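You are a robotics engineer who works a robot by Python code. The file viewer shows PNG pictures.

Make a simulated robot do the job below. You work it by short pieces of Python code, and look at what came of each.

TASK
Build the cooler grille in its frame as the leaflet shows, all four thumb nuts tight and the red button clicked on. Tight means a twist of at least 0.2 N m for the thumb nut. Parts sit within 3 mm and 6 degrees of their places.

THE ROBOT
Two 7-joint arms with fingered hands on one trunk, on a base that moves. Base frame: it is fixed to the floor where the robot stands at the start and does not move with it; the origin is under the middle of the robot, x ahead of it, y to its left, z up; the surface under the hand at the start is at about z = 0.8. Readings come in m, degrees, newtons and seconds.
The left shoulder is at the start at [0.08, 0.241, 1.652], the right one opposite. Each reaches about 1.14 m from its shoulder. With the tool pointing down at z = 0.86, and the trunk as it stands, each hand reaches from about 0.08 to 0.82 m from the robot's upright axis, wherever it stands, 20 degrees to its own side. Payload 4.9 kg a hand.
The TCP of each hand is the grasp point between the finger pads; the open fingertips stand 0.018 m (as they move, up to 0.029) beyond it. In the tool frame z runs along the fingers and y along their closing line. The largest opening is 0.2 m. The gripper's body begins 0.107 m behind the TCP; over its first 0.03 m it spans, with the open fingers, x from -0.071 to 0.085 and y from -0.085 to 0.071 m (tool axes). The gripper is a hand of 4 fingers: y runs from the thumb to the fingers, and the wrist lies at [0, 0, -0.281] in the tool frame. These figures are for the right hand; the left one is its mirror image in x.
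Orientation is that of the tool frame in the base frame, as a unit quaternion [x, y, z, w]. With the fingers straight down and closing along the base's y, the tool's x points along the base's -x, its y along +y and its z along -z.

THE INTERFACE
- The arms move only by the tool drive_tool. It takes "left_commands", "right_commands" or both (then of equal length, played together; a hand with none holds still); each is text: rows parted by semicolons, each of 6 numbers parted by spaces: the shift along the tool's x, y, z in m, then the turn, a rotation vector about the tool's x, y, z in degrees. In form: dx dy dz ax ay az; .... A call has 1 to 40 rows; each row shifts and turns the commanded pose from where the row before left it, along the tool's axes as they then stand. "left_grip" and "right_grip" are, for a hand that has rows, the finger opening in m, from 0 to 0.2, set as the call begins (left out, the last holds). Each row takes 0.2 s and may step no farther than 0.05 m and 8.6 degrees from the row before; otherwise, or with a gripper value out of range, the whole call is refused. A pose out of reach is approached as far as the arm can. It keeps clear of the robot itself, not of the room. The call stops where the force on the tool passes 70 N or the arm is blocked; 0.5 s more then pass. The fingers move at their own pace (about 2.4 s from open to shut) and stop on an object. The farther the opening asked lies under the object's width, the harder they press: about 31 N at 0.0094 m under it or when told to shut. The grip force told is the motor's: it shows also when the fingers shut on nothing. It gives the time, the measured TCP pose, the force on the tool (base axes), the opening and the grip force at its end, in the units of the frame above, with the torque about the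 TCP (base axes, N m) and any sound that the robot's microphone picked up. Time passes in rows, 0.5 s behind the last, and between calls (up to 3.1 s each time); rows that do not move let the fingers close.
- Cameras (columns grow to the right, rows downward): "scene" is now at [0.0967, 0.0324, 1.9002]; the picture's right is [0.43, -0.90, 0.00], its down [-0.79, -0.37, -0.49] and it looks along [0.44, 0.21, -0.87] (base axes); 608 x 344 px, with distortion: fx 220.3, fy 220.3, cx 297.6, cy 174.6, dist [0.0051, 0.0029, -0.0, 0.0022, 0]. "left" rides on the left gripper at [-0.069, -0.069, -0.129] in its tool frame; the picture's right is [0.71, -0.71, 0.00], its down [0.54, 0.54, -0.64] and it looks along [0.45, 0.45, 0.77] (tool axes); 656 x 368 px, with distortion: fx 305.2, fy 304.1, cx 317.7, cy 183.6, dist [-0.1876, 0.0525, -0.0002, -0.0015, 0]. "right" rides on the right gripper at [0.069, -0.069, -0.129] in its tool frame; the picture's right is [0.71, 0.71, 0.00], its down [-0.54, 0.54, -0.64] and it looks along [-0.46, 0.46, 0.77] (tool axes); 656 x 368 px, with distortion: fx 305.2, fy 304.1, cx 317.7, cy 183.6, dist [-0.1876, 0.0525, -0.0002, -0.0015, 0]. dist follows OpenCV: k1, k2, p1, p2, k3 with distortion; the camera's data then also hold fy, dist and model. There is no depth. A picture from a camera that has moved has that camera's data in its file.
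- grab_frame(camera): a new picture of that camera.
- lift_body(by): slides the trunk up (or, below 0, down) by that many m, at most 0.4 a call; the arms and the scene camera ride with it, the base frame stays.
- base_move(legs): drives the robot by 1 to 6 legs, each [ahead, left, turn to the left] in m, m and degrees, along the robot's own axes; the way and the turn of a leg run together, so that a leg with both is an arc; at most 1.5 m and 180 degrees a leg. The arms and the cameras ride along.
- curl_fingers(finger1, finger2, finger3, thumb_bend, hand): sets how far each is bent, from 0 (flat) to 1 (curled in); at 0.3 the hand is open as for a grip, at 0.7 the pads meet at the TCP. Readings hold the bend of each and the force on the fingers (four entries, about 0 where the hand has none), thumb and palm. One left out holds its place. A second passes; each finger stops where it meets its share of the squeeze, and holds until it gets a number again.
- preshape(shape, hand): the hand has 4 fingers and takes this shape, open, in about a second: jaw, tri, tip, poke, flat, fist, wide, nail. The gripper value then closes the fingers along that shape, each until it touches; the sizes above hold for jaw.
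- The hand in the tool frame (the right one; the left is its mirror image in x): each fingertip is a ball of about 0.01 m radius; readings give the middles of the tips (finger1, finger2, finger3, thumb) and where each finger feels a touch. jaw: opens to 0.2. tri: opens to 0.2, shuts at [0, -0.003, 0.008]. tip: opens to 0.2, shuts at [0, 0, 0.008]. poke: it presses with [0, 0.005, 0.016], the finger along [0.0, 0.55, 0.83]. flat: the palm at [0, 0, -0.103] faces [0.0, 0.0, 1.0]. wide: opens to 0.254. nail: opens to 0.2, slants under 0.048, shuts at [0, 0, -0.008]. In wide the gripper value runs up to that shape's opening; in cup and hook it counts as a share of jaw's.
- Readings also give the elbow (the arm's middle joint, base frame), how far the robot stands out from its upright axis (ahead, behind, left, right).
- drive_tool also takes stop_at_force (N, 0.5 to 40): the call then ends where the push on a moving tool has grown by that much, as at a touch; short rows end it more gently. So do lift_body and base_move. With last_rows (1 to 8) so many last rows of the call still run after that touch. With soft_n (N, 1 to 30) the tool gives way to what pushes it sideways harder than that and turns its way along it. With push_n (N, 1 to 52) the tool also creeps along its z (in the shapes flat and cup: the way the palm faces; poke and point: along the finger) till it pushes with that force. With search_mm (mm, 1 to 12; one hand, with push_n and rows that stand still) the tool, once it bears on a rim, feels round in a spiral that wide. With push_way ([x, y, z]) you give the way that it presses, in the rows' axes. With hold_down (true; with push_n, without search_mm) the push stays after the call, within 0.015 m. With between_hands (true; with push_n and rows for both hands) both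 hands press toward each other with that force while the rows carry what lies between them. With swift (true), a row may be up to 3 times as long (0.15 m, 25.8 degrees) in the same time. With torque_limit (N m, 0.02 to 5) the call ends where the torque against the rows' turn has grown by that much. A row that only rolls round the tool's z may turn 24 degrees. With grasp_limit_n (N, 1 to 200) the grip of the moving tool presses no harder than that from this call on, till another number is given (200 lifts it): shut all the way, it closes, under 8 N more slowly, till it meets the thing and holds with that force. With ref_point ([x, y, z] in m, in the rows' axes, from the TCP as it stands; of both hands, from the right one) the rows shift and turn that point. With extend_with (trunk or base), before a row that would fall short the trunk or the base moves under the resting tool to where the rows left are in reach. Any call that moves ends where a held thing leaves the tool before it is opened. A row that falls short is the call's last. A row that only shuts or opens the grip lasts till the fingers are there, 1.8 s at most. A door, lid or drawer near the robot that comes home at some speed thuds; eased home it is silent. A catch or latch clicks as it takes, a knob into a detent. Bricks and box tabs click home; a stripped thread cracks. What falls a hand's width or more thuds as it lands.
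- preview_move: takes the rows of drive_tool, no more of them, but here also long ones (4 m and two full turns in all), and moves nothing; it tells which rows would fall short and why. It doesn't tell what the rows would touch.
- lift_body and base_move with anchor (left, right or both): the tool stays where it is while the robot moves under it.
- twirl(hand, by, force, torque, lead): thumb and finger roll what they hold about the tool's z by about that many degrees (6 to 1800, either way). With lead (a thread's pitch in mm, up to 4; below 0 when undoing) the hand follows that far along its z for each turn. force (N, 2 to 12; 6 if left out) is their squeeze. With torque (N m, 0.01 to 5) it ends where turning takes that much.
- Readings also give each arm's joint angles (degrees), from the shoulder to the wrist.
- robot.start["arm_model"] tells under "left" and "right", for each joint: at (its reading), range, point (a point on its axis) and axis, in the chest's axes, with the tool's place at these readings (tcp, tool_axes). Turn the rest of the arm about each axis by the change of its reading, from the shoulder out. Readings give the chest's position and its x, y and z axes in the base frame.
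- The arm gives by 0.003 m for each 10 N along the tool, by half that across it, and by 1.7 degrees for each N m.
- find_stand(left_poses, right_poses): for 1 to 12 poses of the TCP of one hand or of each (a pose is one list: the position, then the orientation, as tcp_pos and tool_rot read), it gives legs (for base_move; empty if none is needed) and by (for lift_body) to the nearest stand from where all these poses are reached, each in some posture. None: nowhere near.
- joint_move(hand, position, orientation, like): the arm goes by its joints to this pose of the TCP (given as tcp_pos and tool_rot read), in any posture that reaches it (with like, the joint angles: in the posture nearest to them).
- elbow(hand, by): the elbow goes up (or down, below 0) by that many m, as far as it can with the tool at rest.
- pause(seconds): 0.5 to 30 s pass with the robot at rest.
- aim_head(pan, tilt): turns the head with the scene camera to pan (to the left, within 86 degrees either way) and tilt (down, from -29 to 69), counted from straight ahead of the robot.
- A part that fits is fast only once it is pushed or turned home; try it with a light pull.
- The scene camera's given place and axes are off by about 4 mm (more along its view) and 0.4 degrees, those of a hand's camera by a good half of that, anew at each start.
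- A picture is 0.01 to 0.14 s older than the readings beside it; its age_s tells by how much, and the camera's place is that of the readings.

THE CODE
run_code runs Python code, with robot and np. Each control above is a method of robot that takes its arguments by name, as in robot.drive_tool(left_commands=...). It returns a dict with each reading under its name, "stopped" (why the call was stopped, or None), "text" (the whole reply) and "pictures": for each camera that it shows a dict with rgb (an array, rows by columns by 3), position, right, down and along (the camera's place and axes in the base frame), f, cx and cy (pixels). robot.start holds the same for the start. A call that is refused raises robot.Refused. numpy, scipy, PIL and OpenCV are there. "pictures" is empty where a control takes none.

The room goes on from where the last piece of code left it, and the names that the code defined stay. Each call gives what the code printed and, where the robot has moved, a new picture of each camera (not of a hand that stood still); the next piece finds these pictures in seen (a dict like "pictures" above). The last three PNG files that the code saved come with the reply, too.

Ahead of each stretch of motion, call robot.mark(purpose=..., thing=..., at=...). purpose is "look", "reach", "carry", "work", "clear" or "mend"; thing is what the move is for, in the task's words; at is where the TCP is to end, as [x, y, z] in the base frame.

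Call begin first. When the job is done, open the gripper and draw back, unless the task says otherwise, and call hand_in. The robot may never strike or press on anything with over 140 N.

Request:
begin()

```text
The code runs in /workdir/runs/start0.
time_s: 0.0
left_tcp_pos: [0.4649, 0.6671, 1.0969]
left_tool_rot: [0.0, 1.0, -0.001, -0.001]
left_ft_force: [-0.4, -0.4, 0.2]
left_torque: [-0.02, -0.01, 0.04]
left_width: 0.1998
left_grip_force: 0.2
left_shape: jaw
left_bend: [0.3, 0.3, 0.3, 0.3]
left_finger forces: [0.0, 0.1, 0.1, 0.1, 0.0, 0.1]
left_fingertips: [[-0.1105, -0.0004, 0.0086], [-0.0005, 0.1099, 0.0085], [0.1097, -0.0003, 0.0078], [-0.0002, -0.1099, 0.0085]]
left_joint angles: [54.2, 18.4, -7.6, 97.3, 2.7, -115.4, 44.2]
left_elbow: [0.1907, 0.383, 1.24]
right_tcp_pos: [0.5878, 0.0068, 1.0787]
right_tool_rot: [0.0, 1.0, -0.001, -0.001]
right_ft_force: [-0.2, -0.4, -0.2]
right_torque: [0.0, -0.01, -0.03]
right_width: 0.1999
right_grip_force: 0.0
right_shape: jaw
right_bend: [0.3, 0.3, 0.3, 0.3]
right_finger forces: [0.0, 0.0, 0.1, 0.0, 0.1, 0.1]
right_fingertips: [[0.1093, 0.0005, 0.0077], [-0.0001, 0.109, 0.0081], [-0.1091, -0.0005, 0.0083], [-0.0001, -0.1097, 0.0087]]
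right_joint angles: [-14.9, 16.7, -13.7, 97.4, 4.2, -113.4, -60.2]
right_elbow: [0.2419, -0.1878, 1.238]
trunk travel left (down, up): [-0.669, 0.171]
robot x, y, heading: [-0.0014, -0.0024, 0.1]
stands out: [0.707, 0.3, 0.788, 0.333]
chest position: [0.0054, 0.0043, 1.6518]
chest axes: [[1.0, 0.0, -0.0033], [0.0, 1.0, -0.002], [0.0033, 0.002, 1.0]]
head pan, tilt: [25.3, 60.4]
at 0 s; pictures: scene, right, left
```

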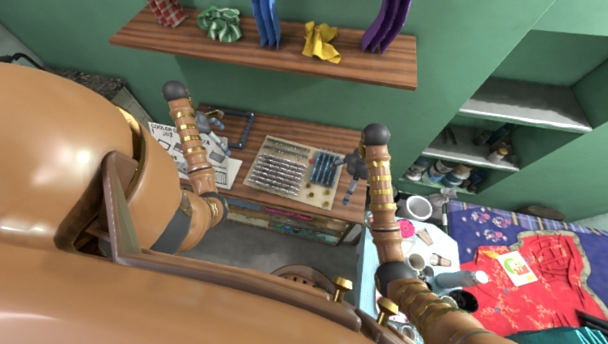

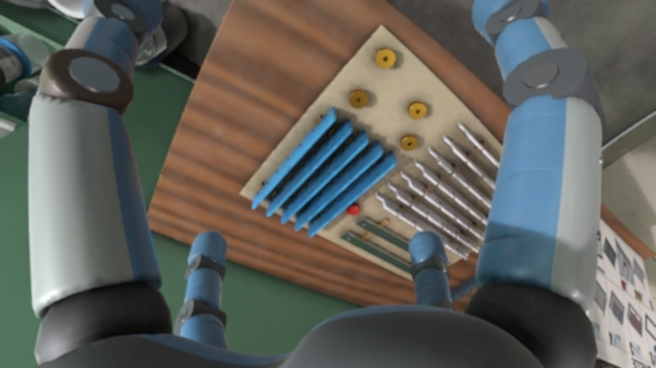

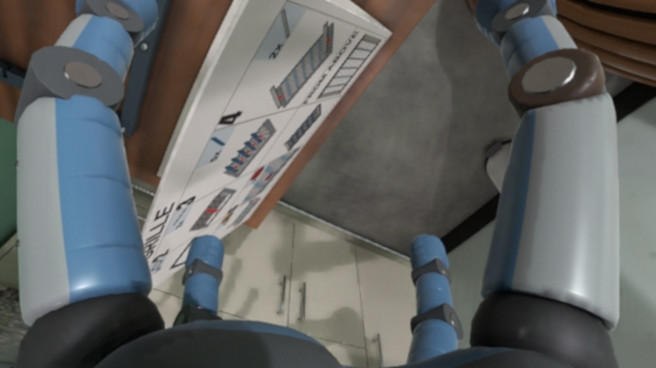

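```python
import numpy as np, cv2, json
from PIL import Image
S=robot.start
print(S.keys())
for k,v in S['pictures'].items():
    print(k,{a:(b if a!='rgb' else b.shape) for a,b in v.items()})
print(S['arm_model'])
def save(img,name,box=None,sc=3):
    im=Image.fromarray(np.asarray(img).astype(np.uint8))
    if box: im=im.crop(box)
    im=im.resize((int(im.width*sc),int(im.height*sc)),Image.LANCZOS); im.save(name)
save(S['pictures']['scene']['rgb'],'s0.png',(130,80,400,250),5)
save(S['pictures']['left']['rgb'],'l0.png',(120,0,420,300),4)
save(S['pictures']['right']['rgb'],'r0.png',(220,10,520,310),4)
```

```text
dict_keys(['stopped', 'text', 'time_s', 'left_tcp_pos', 'left_tool_rot', 'left_ft_force', 'left_torque', 'left_width', 'left_grip_force', 'left_shape', 'left_bend', 'left_finger forces', 'left_fingertips', 'left_joint angles', 'left_elbow', 'right_tcp_pos', 'right_tool_rot', 'right_ft_force', 'right_torque', 'right_width', 'right_grip_force', 'right_shape', 'right_bend', 'right_finger forces', 'right_fingertips', 'right_joint angles', 'right_elbow', 'trunk travel left (down, up)', 'robot x, y, heading', 'stands out', 'chest position', 'chest axes', 'head pan, tilt', 'pictures', 'arm_model'])
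scene {'position': array([0.0967, 0.0324, 1.9002]), 'right': array([ 4.280e-01, -9.038e-01,  4.000e-04]), 'down': array([-0.7875, -0.3732, -0.4905]), 'along': array([ 0.4435,  0.2096, -0.8714]), 'f': 220.3, 'cx': 297.6, 'cy': 174.6, 'fy': 220.3, 'dist': array([ 0.0051,  0.0029, -0.    ,  0.0022,  0.    ]), 'model': 'radial', 'age_s': 0.032, 'rgb': (344, 608, 3)}
right {'position': array([ 0.517 , -0.0633,  1.2089]), 'right': array([-0.7069,  0.7074,  0.0014]), 'down': array([0.5436, 0.542 , 0.6409]), 'along': array([ 0.4526,  0.4538, -0.7677]), 'f': 305.2, 'cx': 317.7, 'cy': 183.6, 'fy': 304.1, 'dist': array([-0.1876,  0.0525, -0.0002, -0.0015,  0.    ]), 'model': 'radial', 'age_s': 0.031, 'rgb': (368, 656, 3)}
left {'position': array([0.5338, 0.599 , 1.2255]), 'right': array([-0.7066, -0.7077,  0.0031]), 'down': array([-0.5411,  0.5431,  0.642 ]), 'along': array([-0.456 ,  0.452 , -0.7667]), 'f': 305.2, 'cx': 317.7, 'cy': 183.6, 'fy': 304.1, 'dist': array([-0.1876,  0.0525, -0.0002, -0.0015,  0.    ]), 'model': 'radial', 'age_s': 0.048, 'rgb': (368, 656, 3)}
{'left': {'at': [54.2, 18.43, -7.61, 97.27, 2.71, -115.42, 44.19], 'range': [[-107.0, 107.0], [-66.0, 124.0], [-147.0, 147.0], [2.0, 147.0], [-164.0, 164.0], [-115.0, 115.0], [-172.0, 172.0]], 'point': [[0.0742, 0.2374, 0.1112], [0.0745, 0.2376, 0.0009], [0.0998, 0.2723, -0.1263], [0.1858, 0.3815, -0.4098], [0.2798, 0.4811, -0.3897], [0.4559, 0.6626, -0.2678], [0.4563, 0.6627, -0.3378]], 'axis': [[-0.0033, -0.002, 1.0], [0.8111, -0.5849, 0.0015], [-0.188, -0.2583, 0.9476], [0.7307, -0.6815, -0.0408], [-0.6273, -0.6466, -0.4341], [0.7171, -0.697, 0.0019], [-0.0052, -0.0026, 1.0]], 'slides': [False, False, False, False, False, False, False], 'tcp': [0.4573, 0.6633, -0.5485], 'tool_axes': [[-1.0, -0.0001, -0.0052], [-0.0001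, 1.0, 0.0026], [0.0052, 0.0026, -1.0]]}, 'right': {'at': [-14.88, 16.67, -13.74, 97.38, 4.24, -113.4, -60.25], 'range': [[-107.0, 107.0], [-66.0, 124.0], [-147.0, 147.0], [2.0, 147.0], [-164.0, 164.0], [-115.0, 115.0], [-172.0, 172.0]], 'point': [[0.0742, -0.2445, 0.1102], [0.0746, -0.2442, -0.0001], [0.1122, -0.2341, -0.1285], [0.2346, -0.1911, -0.4163], [0.3555, -0.1255, -0.4009], [0.5786, 0.0021, -0.2878], [0.5789, 0.0023, -0.3578]], 'axis': [[0.0033, 0.002, -1.0], [0.2568, -0.9665, -0.0011], [0.2804, 0.0756, -0.9569], [0.4691, -0.8805, 0.0679], [0.7945, 0.4543, 0.403], [0.4963, -0.8681, 0.0002], [0.0055, 0.0029, -1.0]], 'slides': [False, False, False, False, False, False, False], 'tcp': [0.5801, 0.0029, -0.5685], 'tool_axes': [[-1.0, -0.0001, -0.0055], [-0.0001, 1.0, 0.0029], [0.0055, 0.0029, -1.0]]}}
at 0 s; pictures: s0.png, l0.png, r0.png
```

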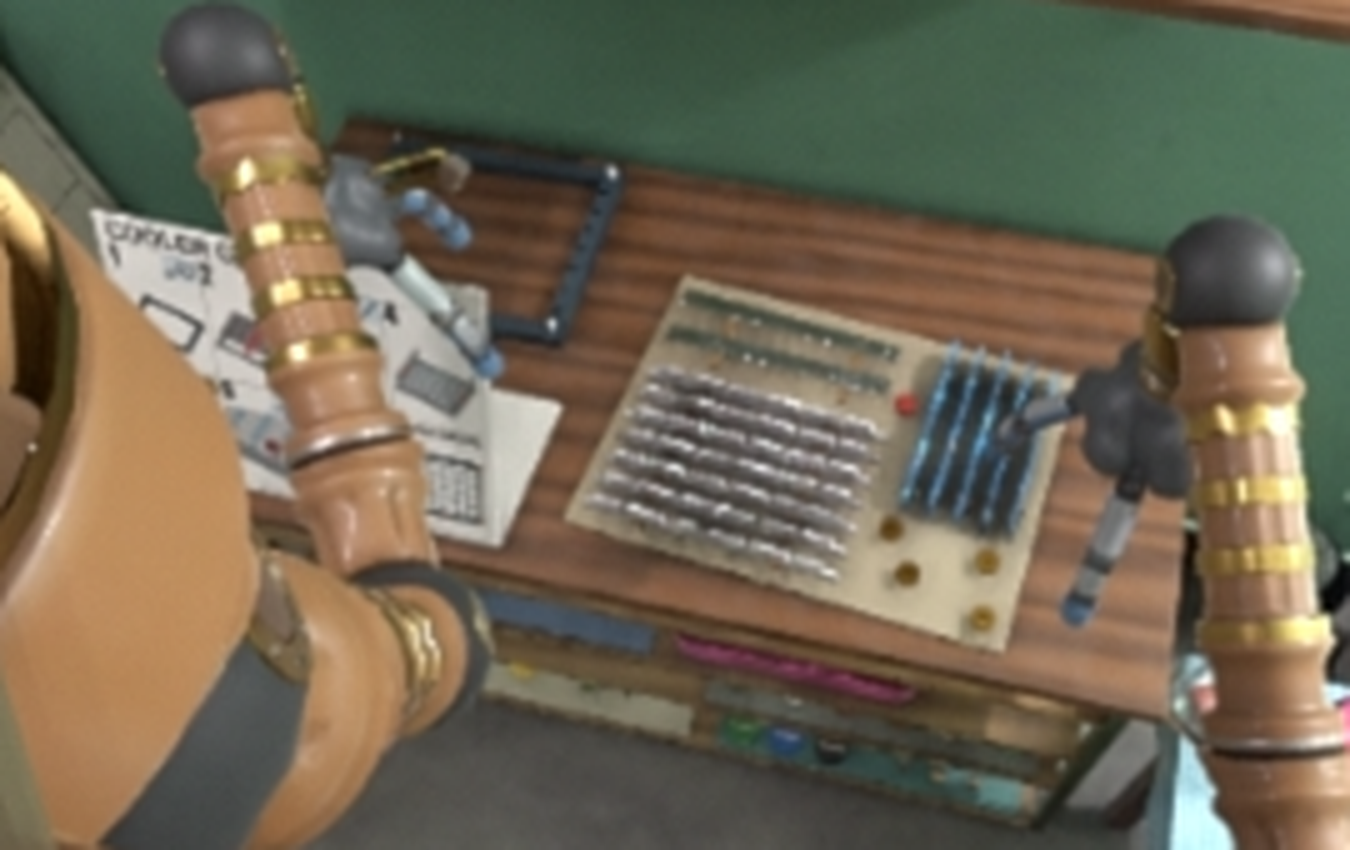

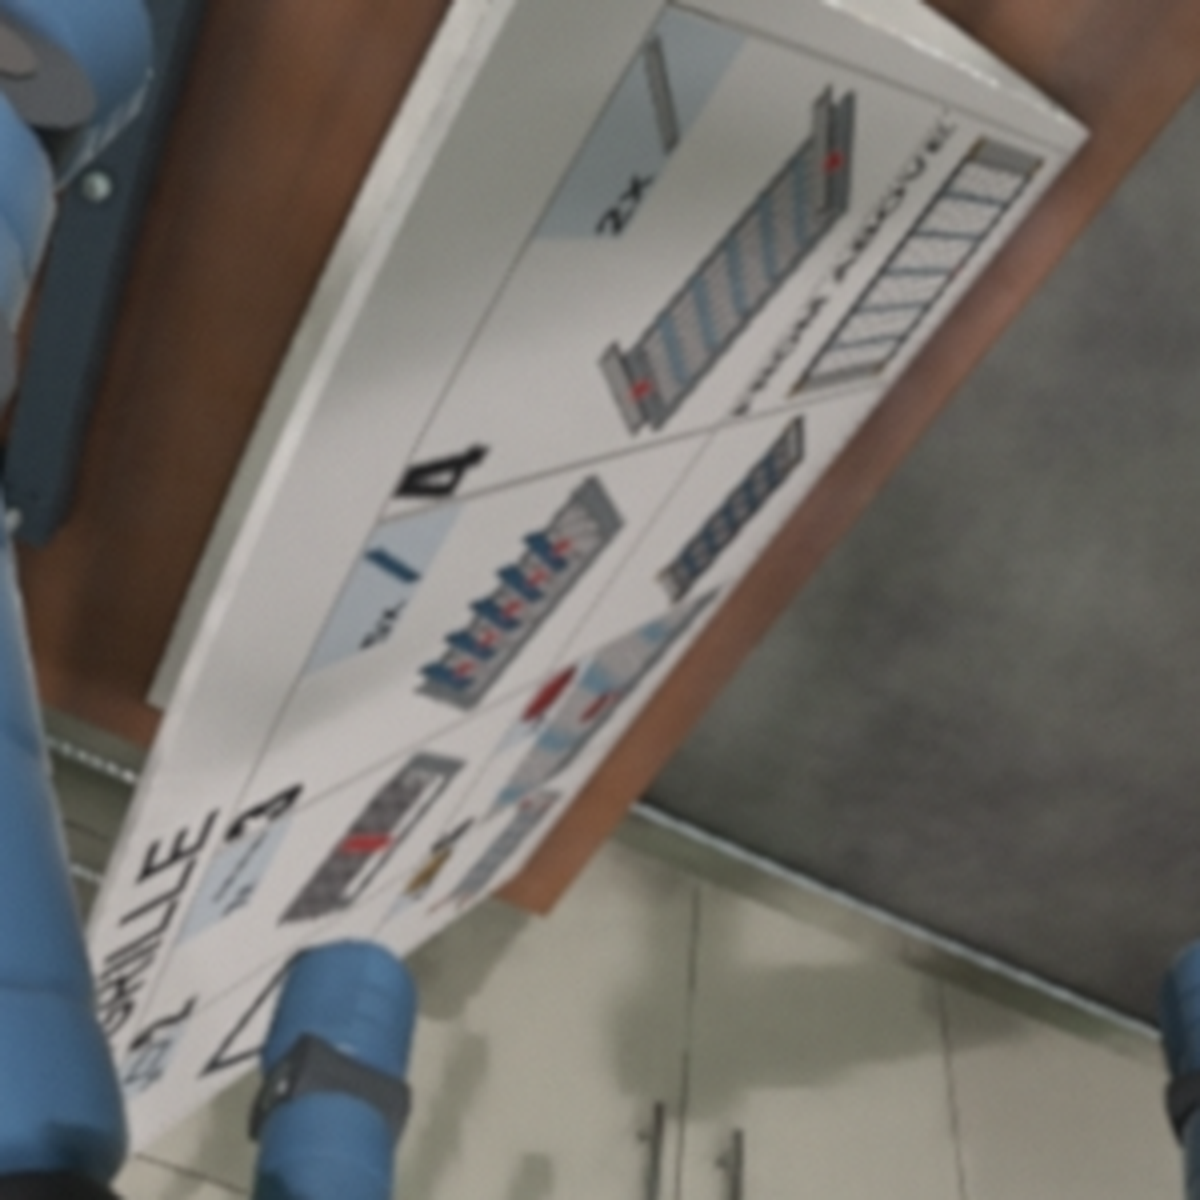

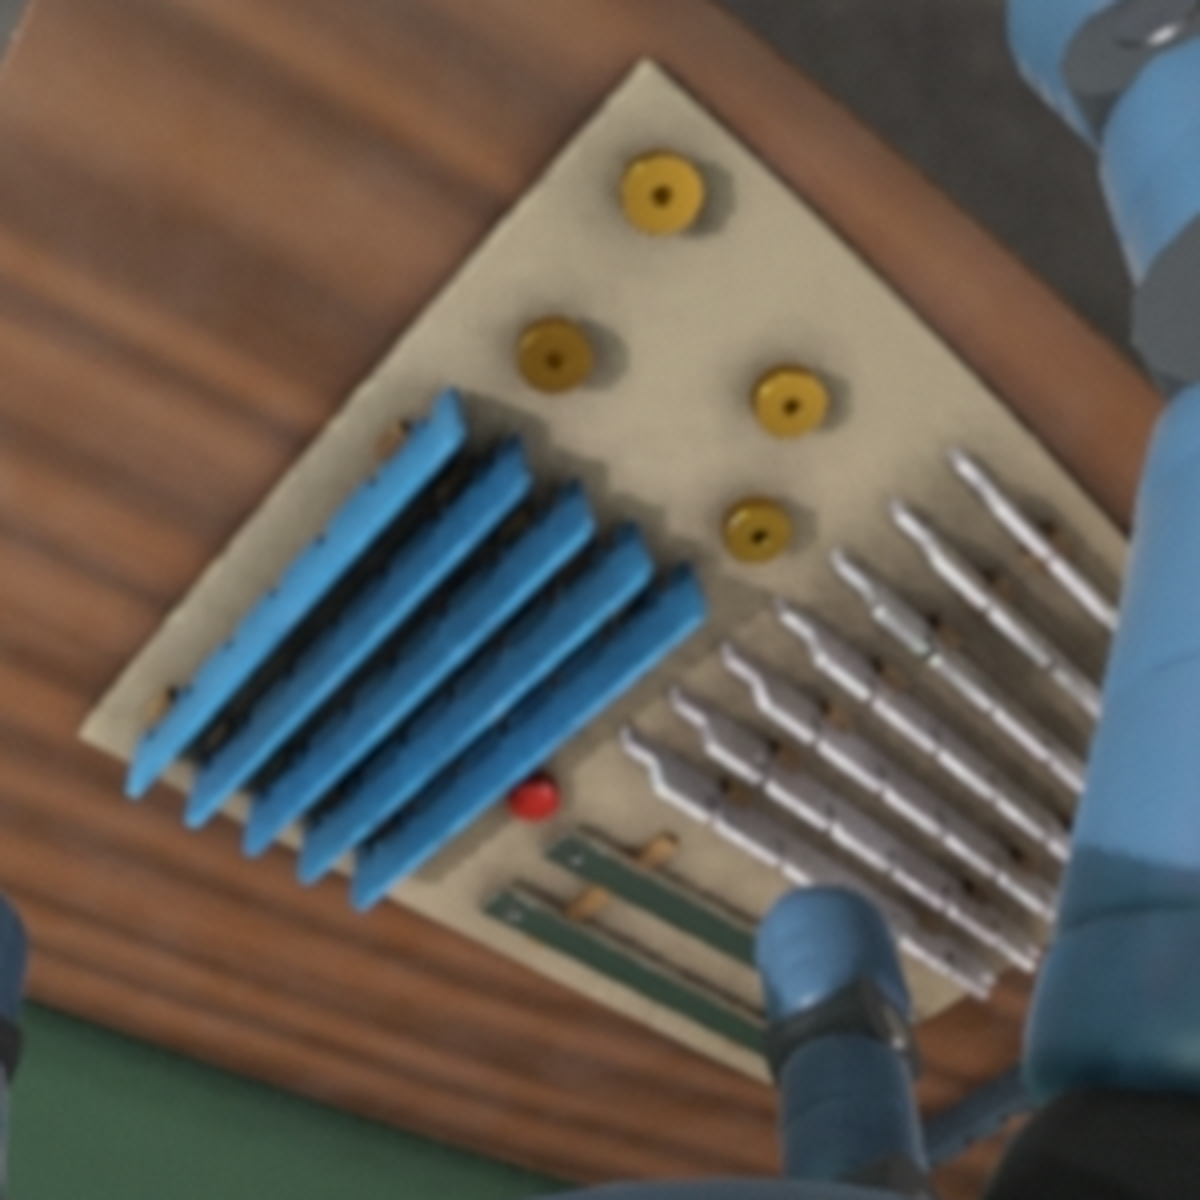

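```python
from scipy.spatial.transform import Rotation as Rot
def Kd(p):
    return np.array([[p['f'],0,p['cx']],[0,p.get('fy',p['f']),p['cy']],[0,0,1.]]), np.array(p['dist'],float)
def Rc(p):
    R=np.array([p['right'],p['down'],p['along']],float).T
    u,s,vt=np.linalg.svd(R); return u@vt
def ray(p,uv):
    K,d=Kd(p)
    n=cv2.undistortPointsIter(np.array(uv,float).reshape(-1,1,2),K,d,None,None,(cv2.TERM_CRITERIA_COUNT|cv2.TERM_CRITERIA_EPS,60,1e-9)).reshape(-1,2)
    v=np.c_[n,np.ones(len(n))]@Rc(p).T
    v/=np.linalg.norm(v,axis=1)[:,None]
    return v if np.ndim(uv)>1 else v[0]
def onz(p,uv,z):
    v=np.atleast_2d(ray(p,uv)); o=np.array(p['position'])
    P=o+v*((z-o[2])/v[:,2])[:,None]
    return P if np.ndim(uv)>1 else P[0]
def proj(p,P):
    P=np.asarray(P,float); Q=(P.reshape(-1,3)-p['position'])@Rc(p)
    K,d=Kd(p); z=np.maximum(Q[:,2],1e-6); x=Q[:,0]/z; y=Q[:,1]/z; r2=x*x+y*y
    f=1+d[0]*r2+d[1]*r2*r2
    xd=x*f+2*d[2]*x*y+d[3]*(r2+2*x*x); yd=y*f+d[2]*(r2+2*y*y)+2*d[3]*x*y
    uv=np.c_[K[0,0]*xd+K[0,2],K[1,1]*yd+K[1,2]]
    uv[(Q[:,2]<=0)|(r2>6)]=-1e4
    return uv.reshape(P.shape[:-1]+(2,))
def tri(obs):
    A=np.zeros((3,3));b=np.zeros(3)
    for p,uv in obs:
        v=ray(p,uv);M=np.eye(3)-np.outer(v,v);A+=M;b+=M@p['position']
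    X=np.linalg.solve(A,b)
    return X,[np.round(proj(p,X)-uv,1) for p,uv in obs]
def plane_view(p,O,U,V,w,h,res):
    # image col along U, row along V from O
    a=(np.arange(int(w/res))+.5)*res; b=(np.arange(int(h/res))+.5)*res
    P=np.array(O)+a[None,:,None]*np.array(U)+b[:,None,None]*np.array(V)
    uv=proj(p,P).astype(np.float32)
    return cv2.remap(np.ascontiguousarray(p['rgb']).astype(np.uint8),uv[...,0],uv[...,1],cv2.INTER_CUBIC)
def top(p,z,x0,x1,y0,y1,res=0.0005,name=None,grid=0.05):
    im=plane_view(p,[x1,y1,z],[0,-1,0],[-1,0,0],y1-y0,x1-x0,res).copy()
    if grid:
        for x in np.arange(np.ceil(x0/grid)*grid,x1,grid):
            r=int((x1-x)/res); cv2.line(im,(0,r),(12,r),(255,255,0),1); cv2.putText(im,'%.3f'%x,(14,r+4),0,0.4,(255,255,0),1)
            for y in np.arange(np.ceil(y0/grid)*grid,y1,grid):
                cv2.drawMarker(im,(int((y1-y)/res),r),(0,255,0),cv2.MARKER_CROSS,7,1)
        for y in np.arange(np.ceil(y0/grid)*grid,y1,grid):
            c=int((y1-y)/res); cv2.line(im,(c,0),(c,12),(255,255,0),1); cv2.putText(im,'%.3f'%y,(c-18,24),0,0.4,(255,255,0),1)
    if name: Image.fromarray(im).save(name)
    return im
P0=S['pictures']
def s0(u,v): return (130+(u+.5)/5-.5,80+(v+.5)/5-.5)
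def r0(u,v): return (220+(u+.5)/4-.5,10+(v+.5)/4-.5)
def l0(u,v): return (120+(u+.5)/4-.5,0+(v+.5)/4-.5)
for a,b in [((1003,652),(646,58)),((1075,372),(80,735)),((982,618),(661,194)),((987,560),(553,358)),((907,573),(791,405)),((890,527),(758,535)),((906,404),(535,797))]:
    print(tri([(P0['scene'],s0(*a)),(P0['right'],r0(*b))]))
print('leaflet')
for a,b in [((500,546),(1088,133)),((92,210),(120,1160))]:
    print(tri([(P0['scene'],s0(*a)),(P0['left'],l0(*b))]))
top(P0['scene'],0.8,0.3,0.95,-0.15,1.1,0.001,'t0.png',0.1)
top(P0['right'],0.8,0.35,0.85,-0.1,0.55,0.0006,'t1.png',0.05)
```

```text
(array([0.51798007, 0.04469323, 0.83700989]), [array([0.8, 1.2]), array([1. , 6.1])])
(array([0.9208376 , 0.10735285, 0.76330537]), [array([-1.2,  1.4]), array([-4.6,  3.4])])
(array([0.54116387, 0.07812417, 0.83955928]), [array([0.6, 1.3]), array([0.1, 5.8])])
(array([0.60394485, 0.09818385, 0.83581255]), [array([0.3, 1.5]), array([-0.9,  6.2])])
(array([0.55523456, 0.16933764, 0.83367398]), [array([0.3, 1.5]), array([-1.1,  5.5])])
(array([0.59713469, 0.20857827, 0.82967418]), [array([0.1, 1.7]), array([-1.8,  5.7])])
(array([0.75731656, 0.26285475, 0.81463545]), [array([-0.5,  1.6]), array([-2.9,  4.3])])
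leaflet
(array([0.40623757, 0.59074961, 0.82035452]), [array([-0.6,  0.1]), array([ 0.3, -2.4])])
(array([0.45751215, 1.01815544, 1.05195104]), [array([3., 6.]), array([-19.5,  14.7])])
at 0 s; pictures: t0.png, t1.png
```

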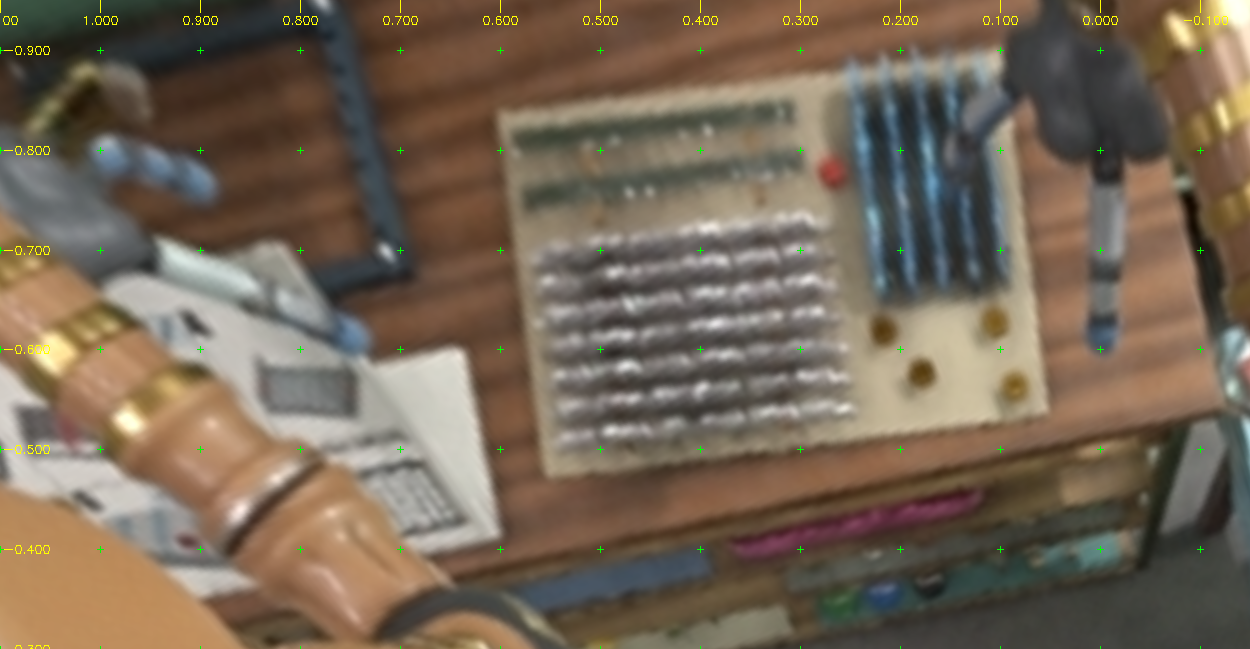

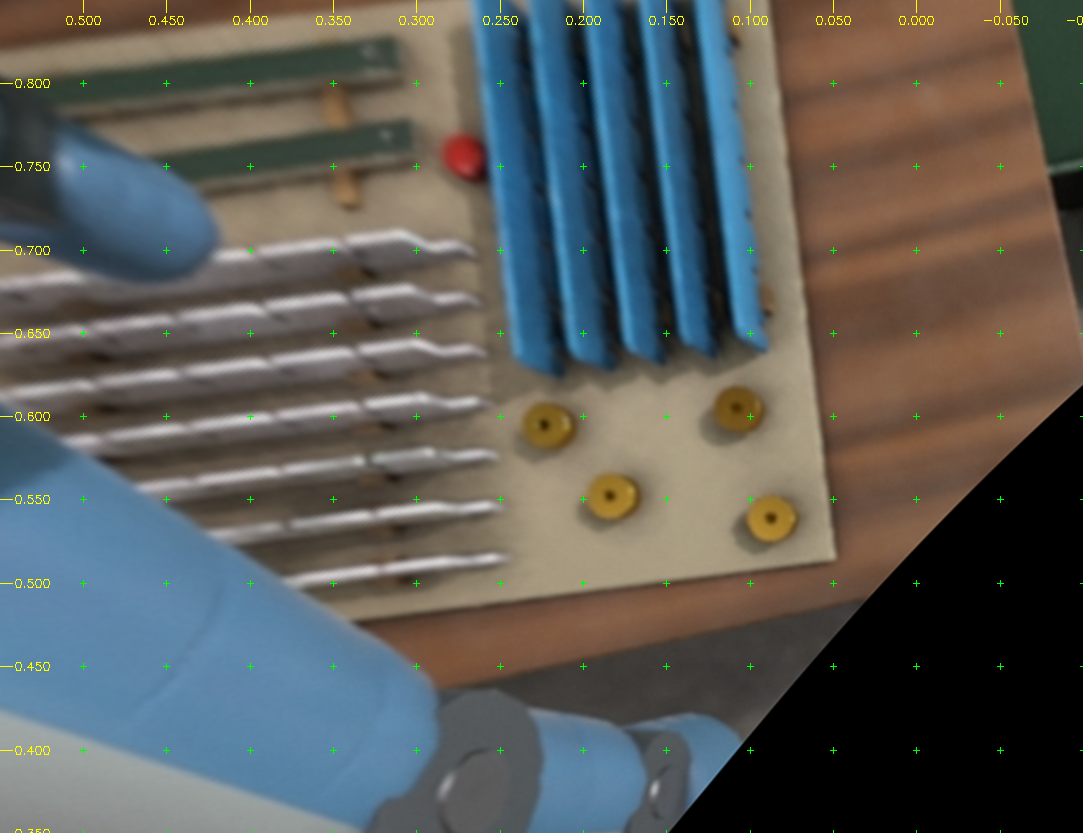

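```python
save(P0['scene']['rgb'],'s0.png',None,2.4)
L=P0['left']; Sc=P0['scene']
for n,uv in [('leaf BR',(1088,133)),('leaf BL',(500,895)),('table corner',(548,914)),('table edge',(1195,95)),('leaf base back left',(147,700)),('frame corner',(40,545)),('stud',(96,185))]:
    print(n,onz(L,l0(*uv),0.8).round(3))
for n,uv in [('leaf BR',(500,546)),('leaf back R',(563,403)),('table FR',(1170,720)),('table F',(440,565)),('table BL',(350,118)),('table B',(1160,255)),('stud',(610,173)),('stud',(552,325)),('stud',(398,137)),('leaf TL',(92,210)),('leaf TR',(488,290))]:
    print(n,onz(Sc,s0(*uv),0.8).round(3),onz(Sc,s0(*uv),1.03).round(3))
for uv in [(110,40),(416,87),(416,36)]:
    print([onz(Sc,uv,z).round(3) for z in (1.3,1.4,1.5)])
top(L,0.8,0.25,0.8,0.5,1.3,0.001,'t1.png',0.05)
```

```text
leaf BR [0.398 0.593 0.8  ]
leaf BL [0.312 1.033 0.8  ]
table corner [0.285 1.027 0.8  ]
table edge [0.383 0.558 0.8  ]
leaf base back left [0.509 1.047 0.8  ]
frame corner [0.585 1.002 0.8  ]
stud [0.636 0.843 0.8  ]
leaf BR [0.414 0.599 0.8  ] [0.348 0.48  1.03 ]
leaf back R [0.604 0.637 0.8  ] [0.498 0.511 1.03 ]
table FR [ 0.542 -0.128  0.8  ] [ 0.449 -0.095  1.03 ]
table F [0.366 0.645 0.8  ] [0.31  0.517 1.03 ]
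table BL [0.881 1.164 0.8  ] [0.717 0.928 1.03 ]
table B [1.127 0.064 0.8  ] [0.912 0.057 1.03 ]
stud [0.948 0.78  0.8  ] [0.77  0.624 1.03 ]
stud [0.697 0.712 0.8  ] [0.571 0.57  1.03 ]
stud [0.88  1.081 0.8  ] [0.716 0.862 1.03 ]
leaf TL [0.596 1.366 0.8  ] [0.491 1.087 1.03 ]
leaf TR [0.709 0.815 0.8  ] [0.581 0.652 1.03 ]
[array([0.681, 1.292, 1.3  ]), array([0.584, 1.082, 1.4  ]), array([0.486, 0.872, 1.5  ])]
[array([ 0.968, -0.079,  1.3  ]), array([ 0.823, -0.06 ,  1.4  ]), array([ 0.678, -0.042,  1.5  ])]
[array([ 1.333, -0.008,  1.3  ]), array([ 1.127e+00, -1.000e-03,  1.400e+00]), array([0.921, 0.005, 1.5  ])]
at 0 s; pictures: s0.png, t1.png
```

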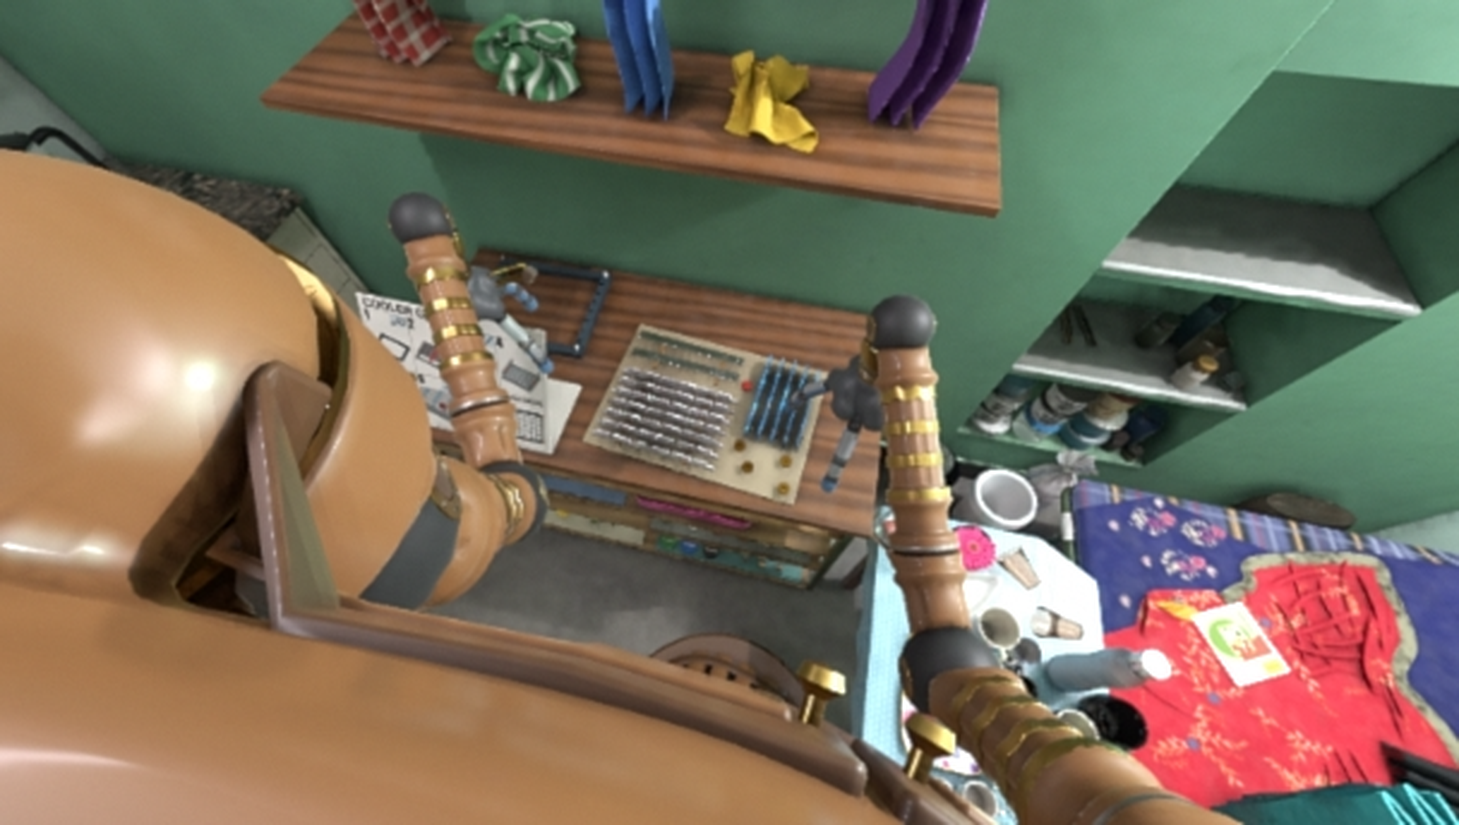

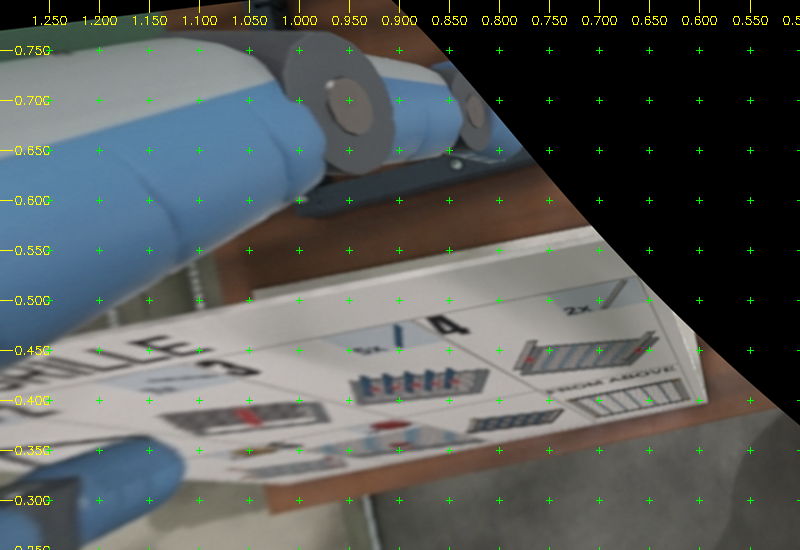

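```python
from scipy.spatial.transform import Slerp
TA=np.radians(12.5); Nn=np.array([np.cos(TA),np.sin(TA),0]); Ss=np.array([-np.sin(TA),np.cos(TA),0]); Zz=np.array([0,0,1.])
def W(n,s,z): return n*Nn+s*Ss+z*Zz
def NS(P): P=np.asarray(P); return np.stack([P@Nn,P@Ss,P[...,2]],-1)
last=dict(S); LOG=[]
def upd(r):
    last.update({k:v for k,v in r.items() if k!='pictures'}); LOG.append({k:v for k,v in r.items() if k!='pictures'}); return r
def meas(h): return np.array(last[h+'_tcp_pos'],float),Rot.from_quat(last[h+'_tool_rot']).as_matrix()
R0=np.diag([-1.,1,-1])
def Rz(a): return Rot.from_euler('z',a,degrees=True).as_matrix()
def down(psi): return Rz(psi)@R0
def yaw(R): return np.degrees(np.arctan2(-R[0,1],R[1,1]))
for h in('left','right'):
    p,R=meas(h); c=P0[h]
    print(h,R.T@(c['position']-p),'\n',(R.T@Rc(c)).round(4))
def rows_from(p,R,poses):
    out=[]
    for q,Q in poses:
        d=R.T@(q-p); w=Rot.from_matrix(R.T@Q).as_rotvec(degrees=True)
        out.append('%.5f %.5f %.5f %.3f %.3f %.3f'%(*d,*w)); p,R=q,Q
    return out
def path(p,R,wps,v=0.045,w=8.0,blend=0.03,ease=True,n=None):
    # dense polyline with rounded corners, then sampled with an eased pace
    pts=[np.array(p,float)]+[np.array(q,float) for q,_ in wps]; Rs=[R]+[Q for _,Q in wps]
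    Lseg=[max(np.linalg.norm(pts[i+1]-pts[i])/v,np.linalg.norm(Rot.from_matrix(Rs[i].T@Rs[i+1]).as_rotvec(degrees=True))/w,1e-3) for i in range(len(wps))]
    T=np.r_[0,np.cumsum(Lseg)]; sl=Slerp(T,Rot.from_matrix(np.array(Rs))); A=np.array(pts)
    def pos(t):
        lin=lambda t:np.array([np.interp(t,T,A[:,k]) for k in range(3)])
        for i in range(1,len(T)-1):
            l0_=np.linalg.norm(A[i]-A[i-1]);l1_=np.linalg.norm(A[i+1]-A[i])
            a=min(0.5,blend/max(l0_,1e-6))*Lseg[i-1]; b=min(0.5,blend/max(l1_,1e-6))*Lseg[i]
            if T[i]-a<t<T[i]+b:
                u=(t-T[i]+a)/(a+b); return (1-u)**2*lin(T[i]-a)+2*u*(1-u)*A[i]+u*u*lin(T[i]+b)
        return lin(t)
    N=n or int(np.ceil(T[-1]+(1.6 if ease and T[-1]>1.0 else 0)))
    while True:
        sp=np.ones(N)
        if ease and N>=3:
            sp[0]=0.5; sp[-1]=0.3
            if N>=5: sp[-2]=0.7
        ts=np.clip(np.cumsum(sp)/sp.sum()*T[-1],0,T[-1])
        poses=[(pos(t),sl(t).as_matrix()) for t in ts]
        ok=True;a,B=pts[0],R
        for q,Q in poses:
            if np.linalg.norm(q-a)>0.0495 or np.linalg.norm(Rot.from_matrix(B.T@Q).as_rotvec(degrees=True))>8.5: ok=False
            a,B=q,Q
        if ok: return poses
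        N+=1
def show(h='left',r=None):
    p,R=meas(h)
    print(h,'t',last['time_s'],'stop',last.get('stopped'),'p',p.round(4),'ns',NS(p).round(4),'yaw %.1f'%yaw(R),'z',R[:,2].round(3),'F',last[h+'_ft_force'],'T',last[h+'_torque'],'w',last[h+'_width'],'g',last[h+'_grip_force'],'j',last[h+'_joint angles'],'elb',NS(np.array(last[h+'_elbow'])).round(3))
# left camera facing the leaflet
pitch=33.5; C=W(0.33,0.715,1.15)
Rread=Rot.from_rotvec(-Ss*np.radians(50.1-pitch)).as_matrix()@down(12.5-135)
pread=C-Rread@np.array([-0.069,-0.069,-0.129])
print(pread,NS(pread),NS(Rread@np.array([.453,.453,.767])))
p,R=meas('left'); poses=path(p,R,[(pread,Rread)])
rows=rows_from(p,R,poses); print(len(rows))
print(robot.preview_move(left_commands=';'.join(rows))['text'])
for z in (0.1,0.2,0.3): print(z,[np.linalg.norm(onz(Sc,(u/2.4,v/2.4),z)[:2]).round(3) for u,v in [(650,657),(730,635),(800,675)]])
```

```text
left [-0.0686428  -0.0683572  -0.12860109] 
 [[ 7.066e-01  5.424e-01  4.545e-01]
 [-7.076e-01  5.418e-01  4.535e-01]
 [-3.000e-04 -6.420e-01  7.667e-01]]
right [ 0.07106012 -0.07036012 -0.12991768] 
 [[ 0.7069 -0.5423 -0.4541]
 [ 0.7073  0.5407  0.4553]
 [-0.0014 -0.6431  0.7658]]
[0.29470075 0.79769344 1.05425407] [0.46036762 0.715      1.05425407] [ 8.33061548e-01 -1.67064335e-16 -5.52010378e-01]
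17
every row is in reach
left fingertips at the last pose, as now bent (base frame): [[0.24, 0.706, 1.026], [0.385, 0.738, 1.07], [0.352, 0.89, 1.07], [0.206, 0.857, 1.026]]
0.1 [np.float64(0.324), np.float64(0.334), np.float64(0.348)]
0.2 [np.float64(0.31), np.float64(0.321), np.float64(0.333)]
0.3 [np.float64(0.296), np.float64(0.308), np.float64(0.318)]
at 0 s; pictures: scene
```

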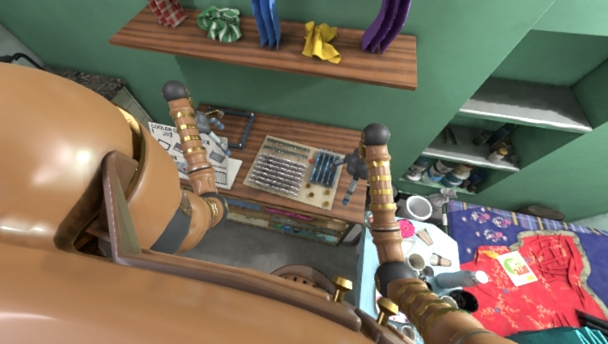

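```python
CMD={'left':meas('left'),'right':meas('right')}
def drive(h,poses,**kw):
    p,R=CMD[h]; rows=rows_from(p,R,poses)
    r=upd(robot.drive_tool(**{h+'_commands':';'.join(rows)},**kw))
    CMD[h]=poses[-1] if not r['stopped'] else meas(h)
    return r
def go(h,wps,v=0.045,w=8.0,blend=0.03,ease=True,n=None,still=0,**kw):
    p,R=CMD[h]; poses=path(p,R,wps,v,w,blend,ease,n); poses+= [poses[-1]]*still
    return drive(h,poses,**kw)
robot.mark(purpose='look',thing='leaflet',at=list(pread))
r=upd(robot.preshape(shape='tip',hand='left')); print(r['left_fingertips'],r['left_bend'])
r=go('left',[(pread,Rread)]); print(r['text']); show()
print(r['pictures'].keys())
```

```text
[[-0.1404, 0.0004, -0.0077], [-0.0005, 0.1099, 0.0085], [0.1399, 0.0, -0.0079], [-0.0002, -0.1099, 0.0085]] [0.0, 0.3, 0.0, 0.3]
time_s: 5.4
left_tcp_pos: [0.2933, 0.7969, 1.0547]
left_tool_rot: [0.868, 0.475, 0.138, 0.043]
left_ft_force: [0.0, -0.2, -0.7]
left_torque: [0.0, -0.01, -0.01]
left_width: 0.1994
left_grip_force: 0.1
left_shape: tip
left_bend: [0.0, 0.3, 0.0, 0.3]
left_finger forces: [0.0, 0.0, 0.1, 0.1, 0.1, 0.1]
left_fingertips: [[-0.1458, 0.0007, -0.0125], [-0.0005, 0.1099, 0.0085], [0.1464, -0.0007, -0.0135], [-0.0002, -0.1099, 0.0085]]
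left_joint angles: [85.4, 14.3, -11.1, 95.5, 17.9, -100.9, -102.3]
left_elbow: [0.1003, 0.3909, 1.229]
right_tcp_pos: [0.5876, 0.0071, 1.0792]
right_tool_rot: [0.0, 1.0, -0.001, -0.001]
right_ft_force: [-0.6, -0.5, 1.1]
right_torque: [-0.04, -0.02, 0.0]
right_width: 0.1999
right_grip_force: 0.1
right_shape: jaw
right_bend: [0.3, 0.3, 0.3, 0.3]
right_finger forces: [0.1, 0.1, 0.0, 0.0, 0.0, 0.1]
right_fingertips: [[0.1093, 0.0005, 0.0077], [-0.0001, 0.109, 0.0081], [-0.1091, -0.0005, 0.0083], [-0.0001, -0.1097, 0.0087]]
right_joint angles: [-14.9, 16.8, -13.7, 97.2, 4.3, -113.5, -60.3]
right_elbow: [0.2427, -0.1874, 1.2361]
left joints allow a turn about the tool's z of: [70.0, -280.0]
trunk travel left (down, up): [-0.669, 0.171]
robot x, y, heading: [-0.0014, -0.0024, 0.1]
stands out: [0.707, 0.3, 0.935, 0.333]
chest position: [0.0036, 0.0033, 1.6512]
chest axes: [[1.0, 0.0, -0.0026], [0.0, 1.0, -0.0023], [0.0026, 0.0023, 1.0]]
head pan, tilt: [25.3, 60.4]
left t 5.4 stop None p [0.2933 0.7969 1.0547] ns [0.4588 0.7145 1.0547] yaw -123.8 z [ 0.28   0.056 -0.958] F [0.0, -0.2, -0.7] T [0.0, -0.01, -0.01] w 0.1994 g 0.1 j [85.4, 14.3, -11.1, 95.5, 17.9, -100.9, -102.3] elb [0.183 0.36  1.229]
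dict_keys([])
at 5 s; pictures: scene, left
```

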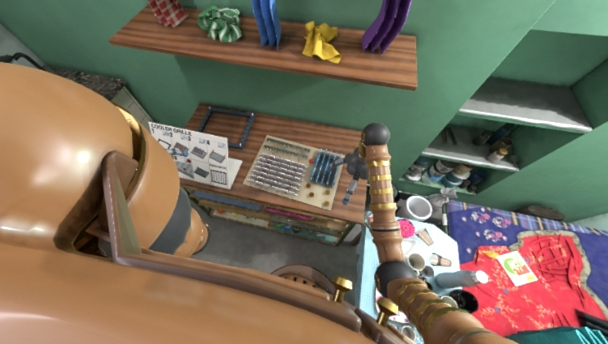

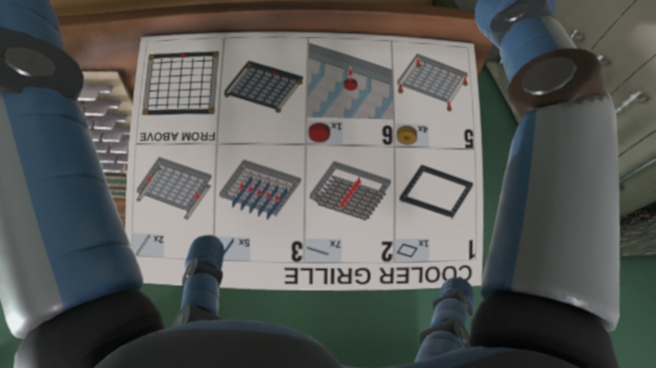

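```python
def grab(cam,n=1):
    ps=[]
    for i in range(n):
        r=robot.grab_frame(camera=cam); ps.append(r['pictures'][cam])
    p=dict(ps[0]); p['rgb']=np.mean([q['rgb'].astype(float) for q in ps],0).round().astype(np.uint8)
    p['all']=[(q['position'],q['along']) for q in ps]
    return p
PIC={}
PIC['leaf']=grab('left',4); print(PIC['leaf']['all'], seen['left']['position'])
PIC['sc1']=grab('scene',3)
def sharp(im,s=1.0,a=1.0):
    f=im.astype(np.float32); return np.clip(f+a*(f-cv2.GaussianBlur(f,(0,0),s)),0,255).astype(np.uint8)
im=sharp(PIC['leaf']['rgb'])[::-1,::-1]
save(im,'a.png',(165,70,355,340),5.2)
save(im,'b.png',(345,70,535,340),5.2)
save(sharp(PIC['sc1']['rgb']),'c.png',(140,90,370,220),6)
```

```text
[(array([0.1662, 0.7706, 1.1515]), array([ 0.8157,  0.1773, -0.5506])), (array([0.1662, 0.7706, 1.1515]), array([ 0.8157,  0.1773, -0.5506])), (array([0.1662, 0.7706, 1.1515]), array([ 0.8157,  0.1773, -0.5506])), (array([0.1662, 0.7706, 1.1515]), array([ 0.8157,  0.1773, -0.5506]))] [0.1662 0.7706 1.1515]
at 5 s; pictures: a.png, b.png, c.png
```

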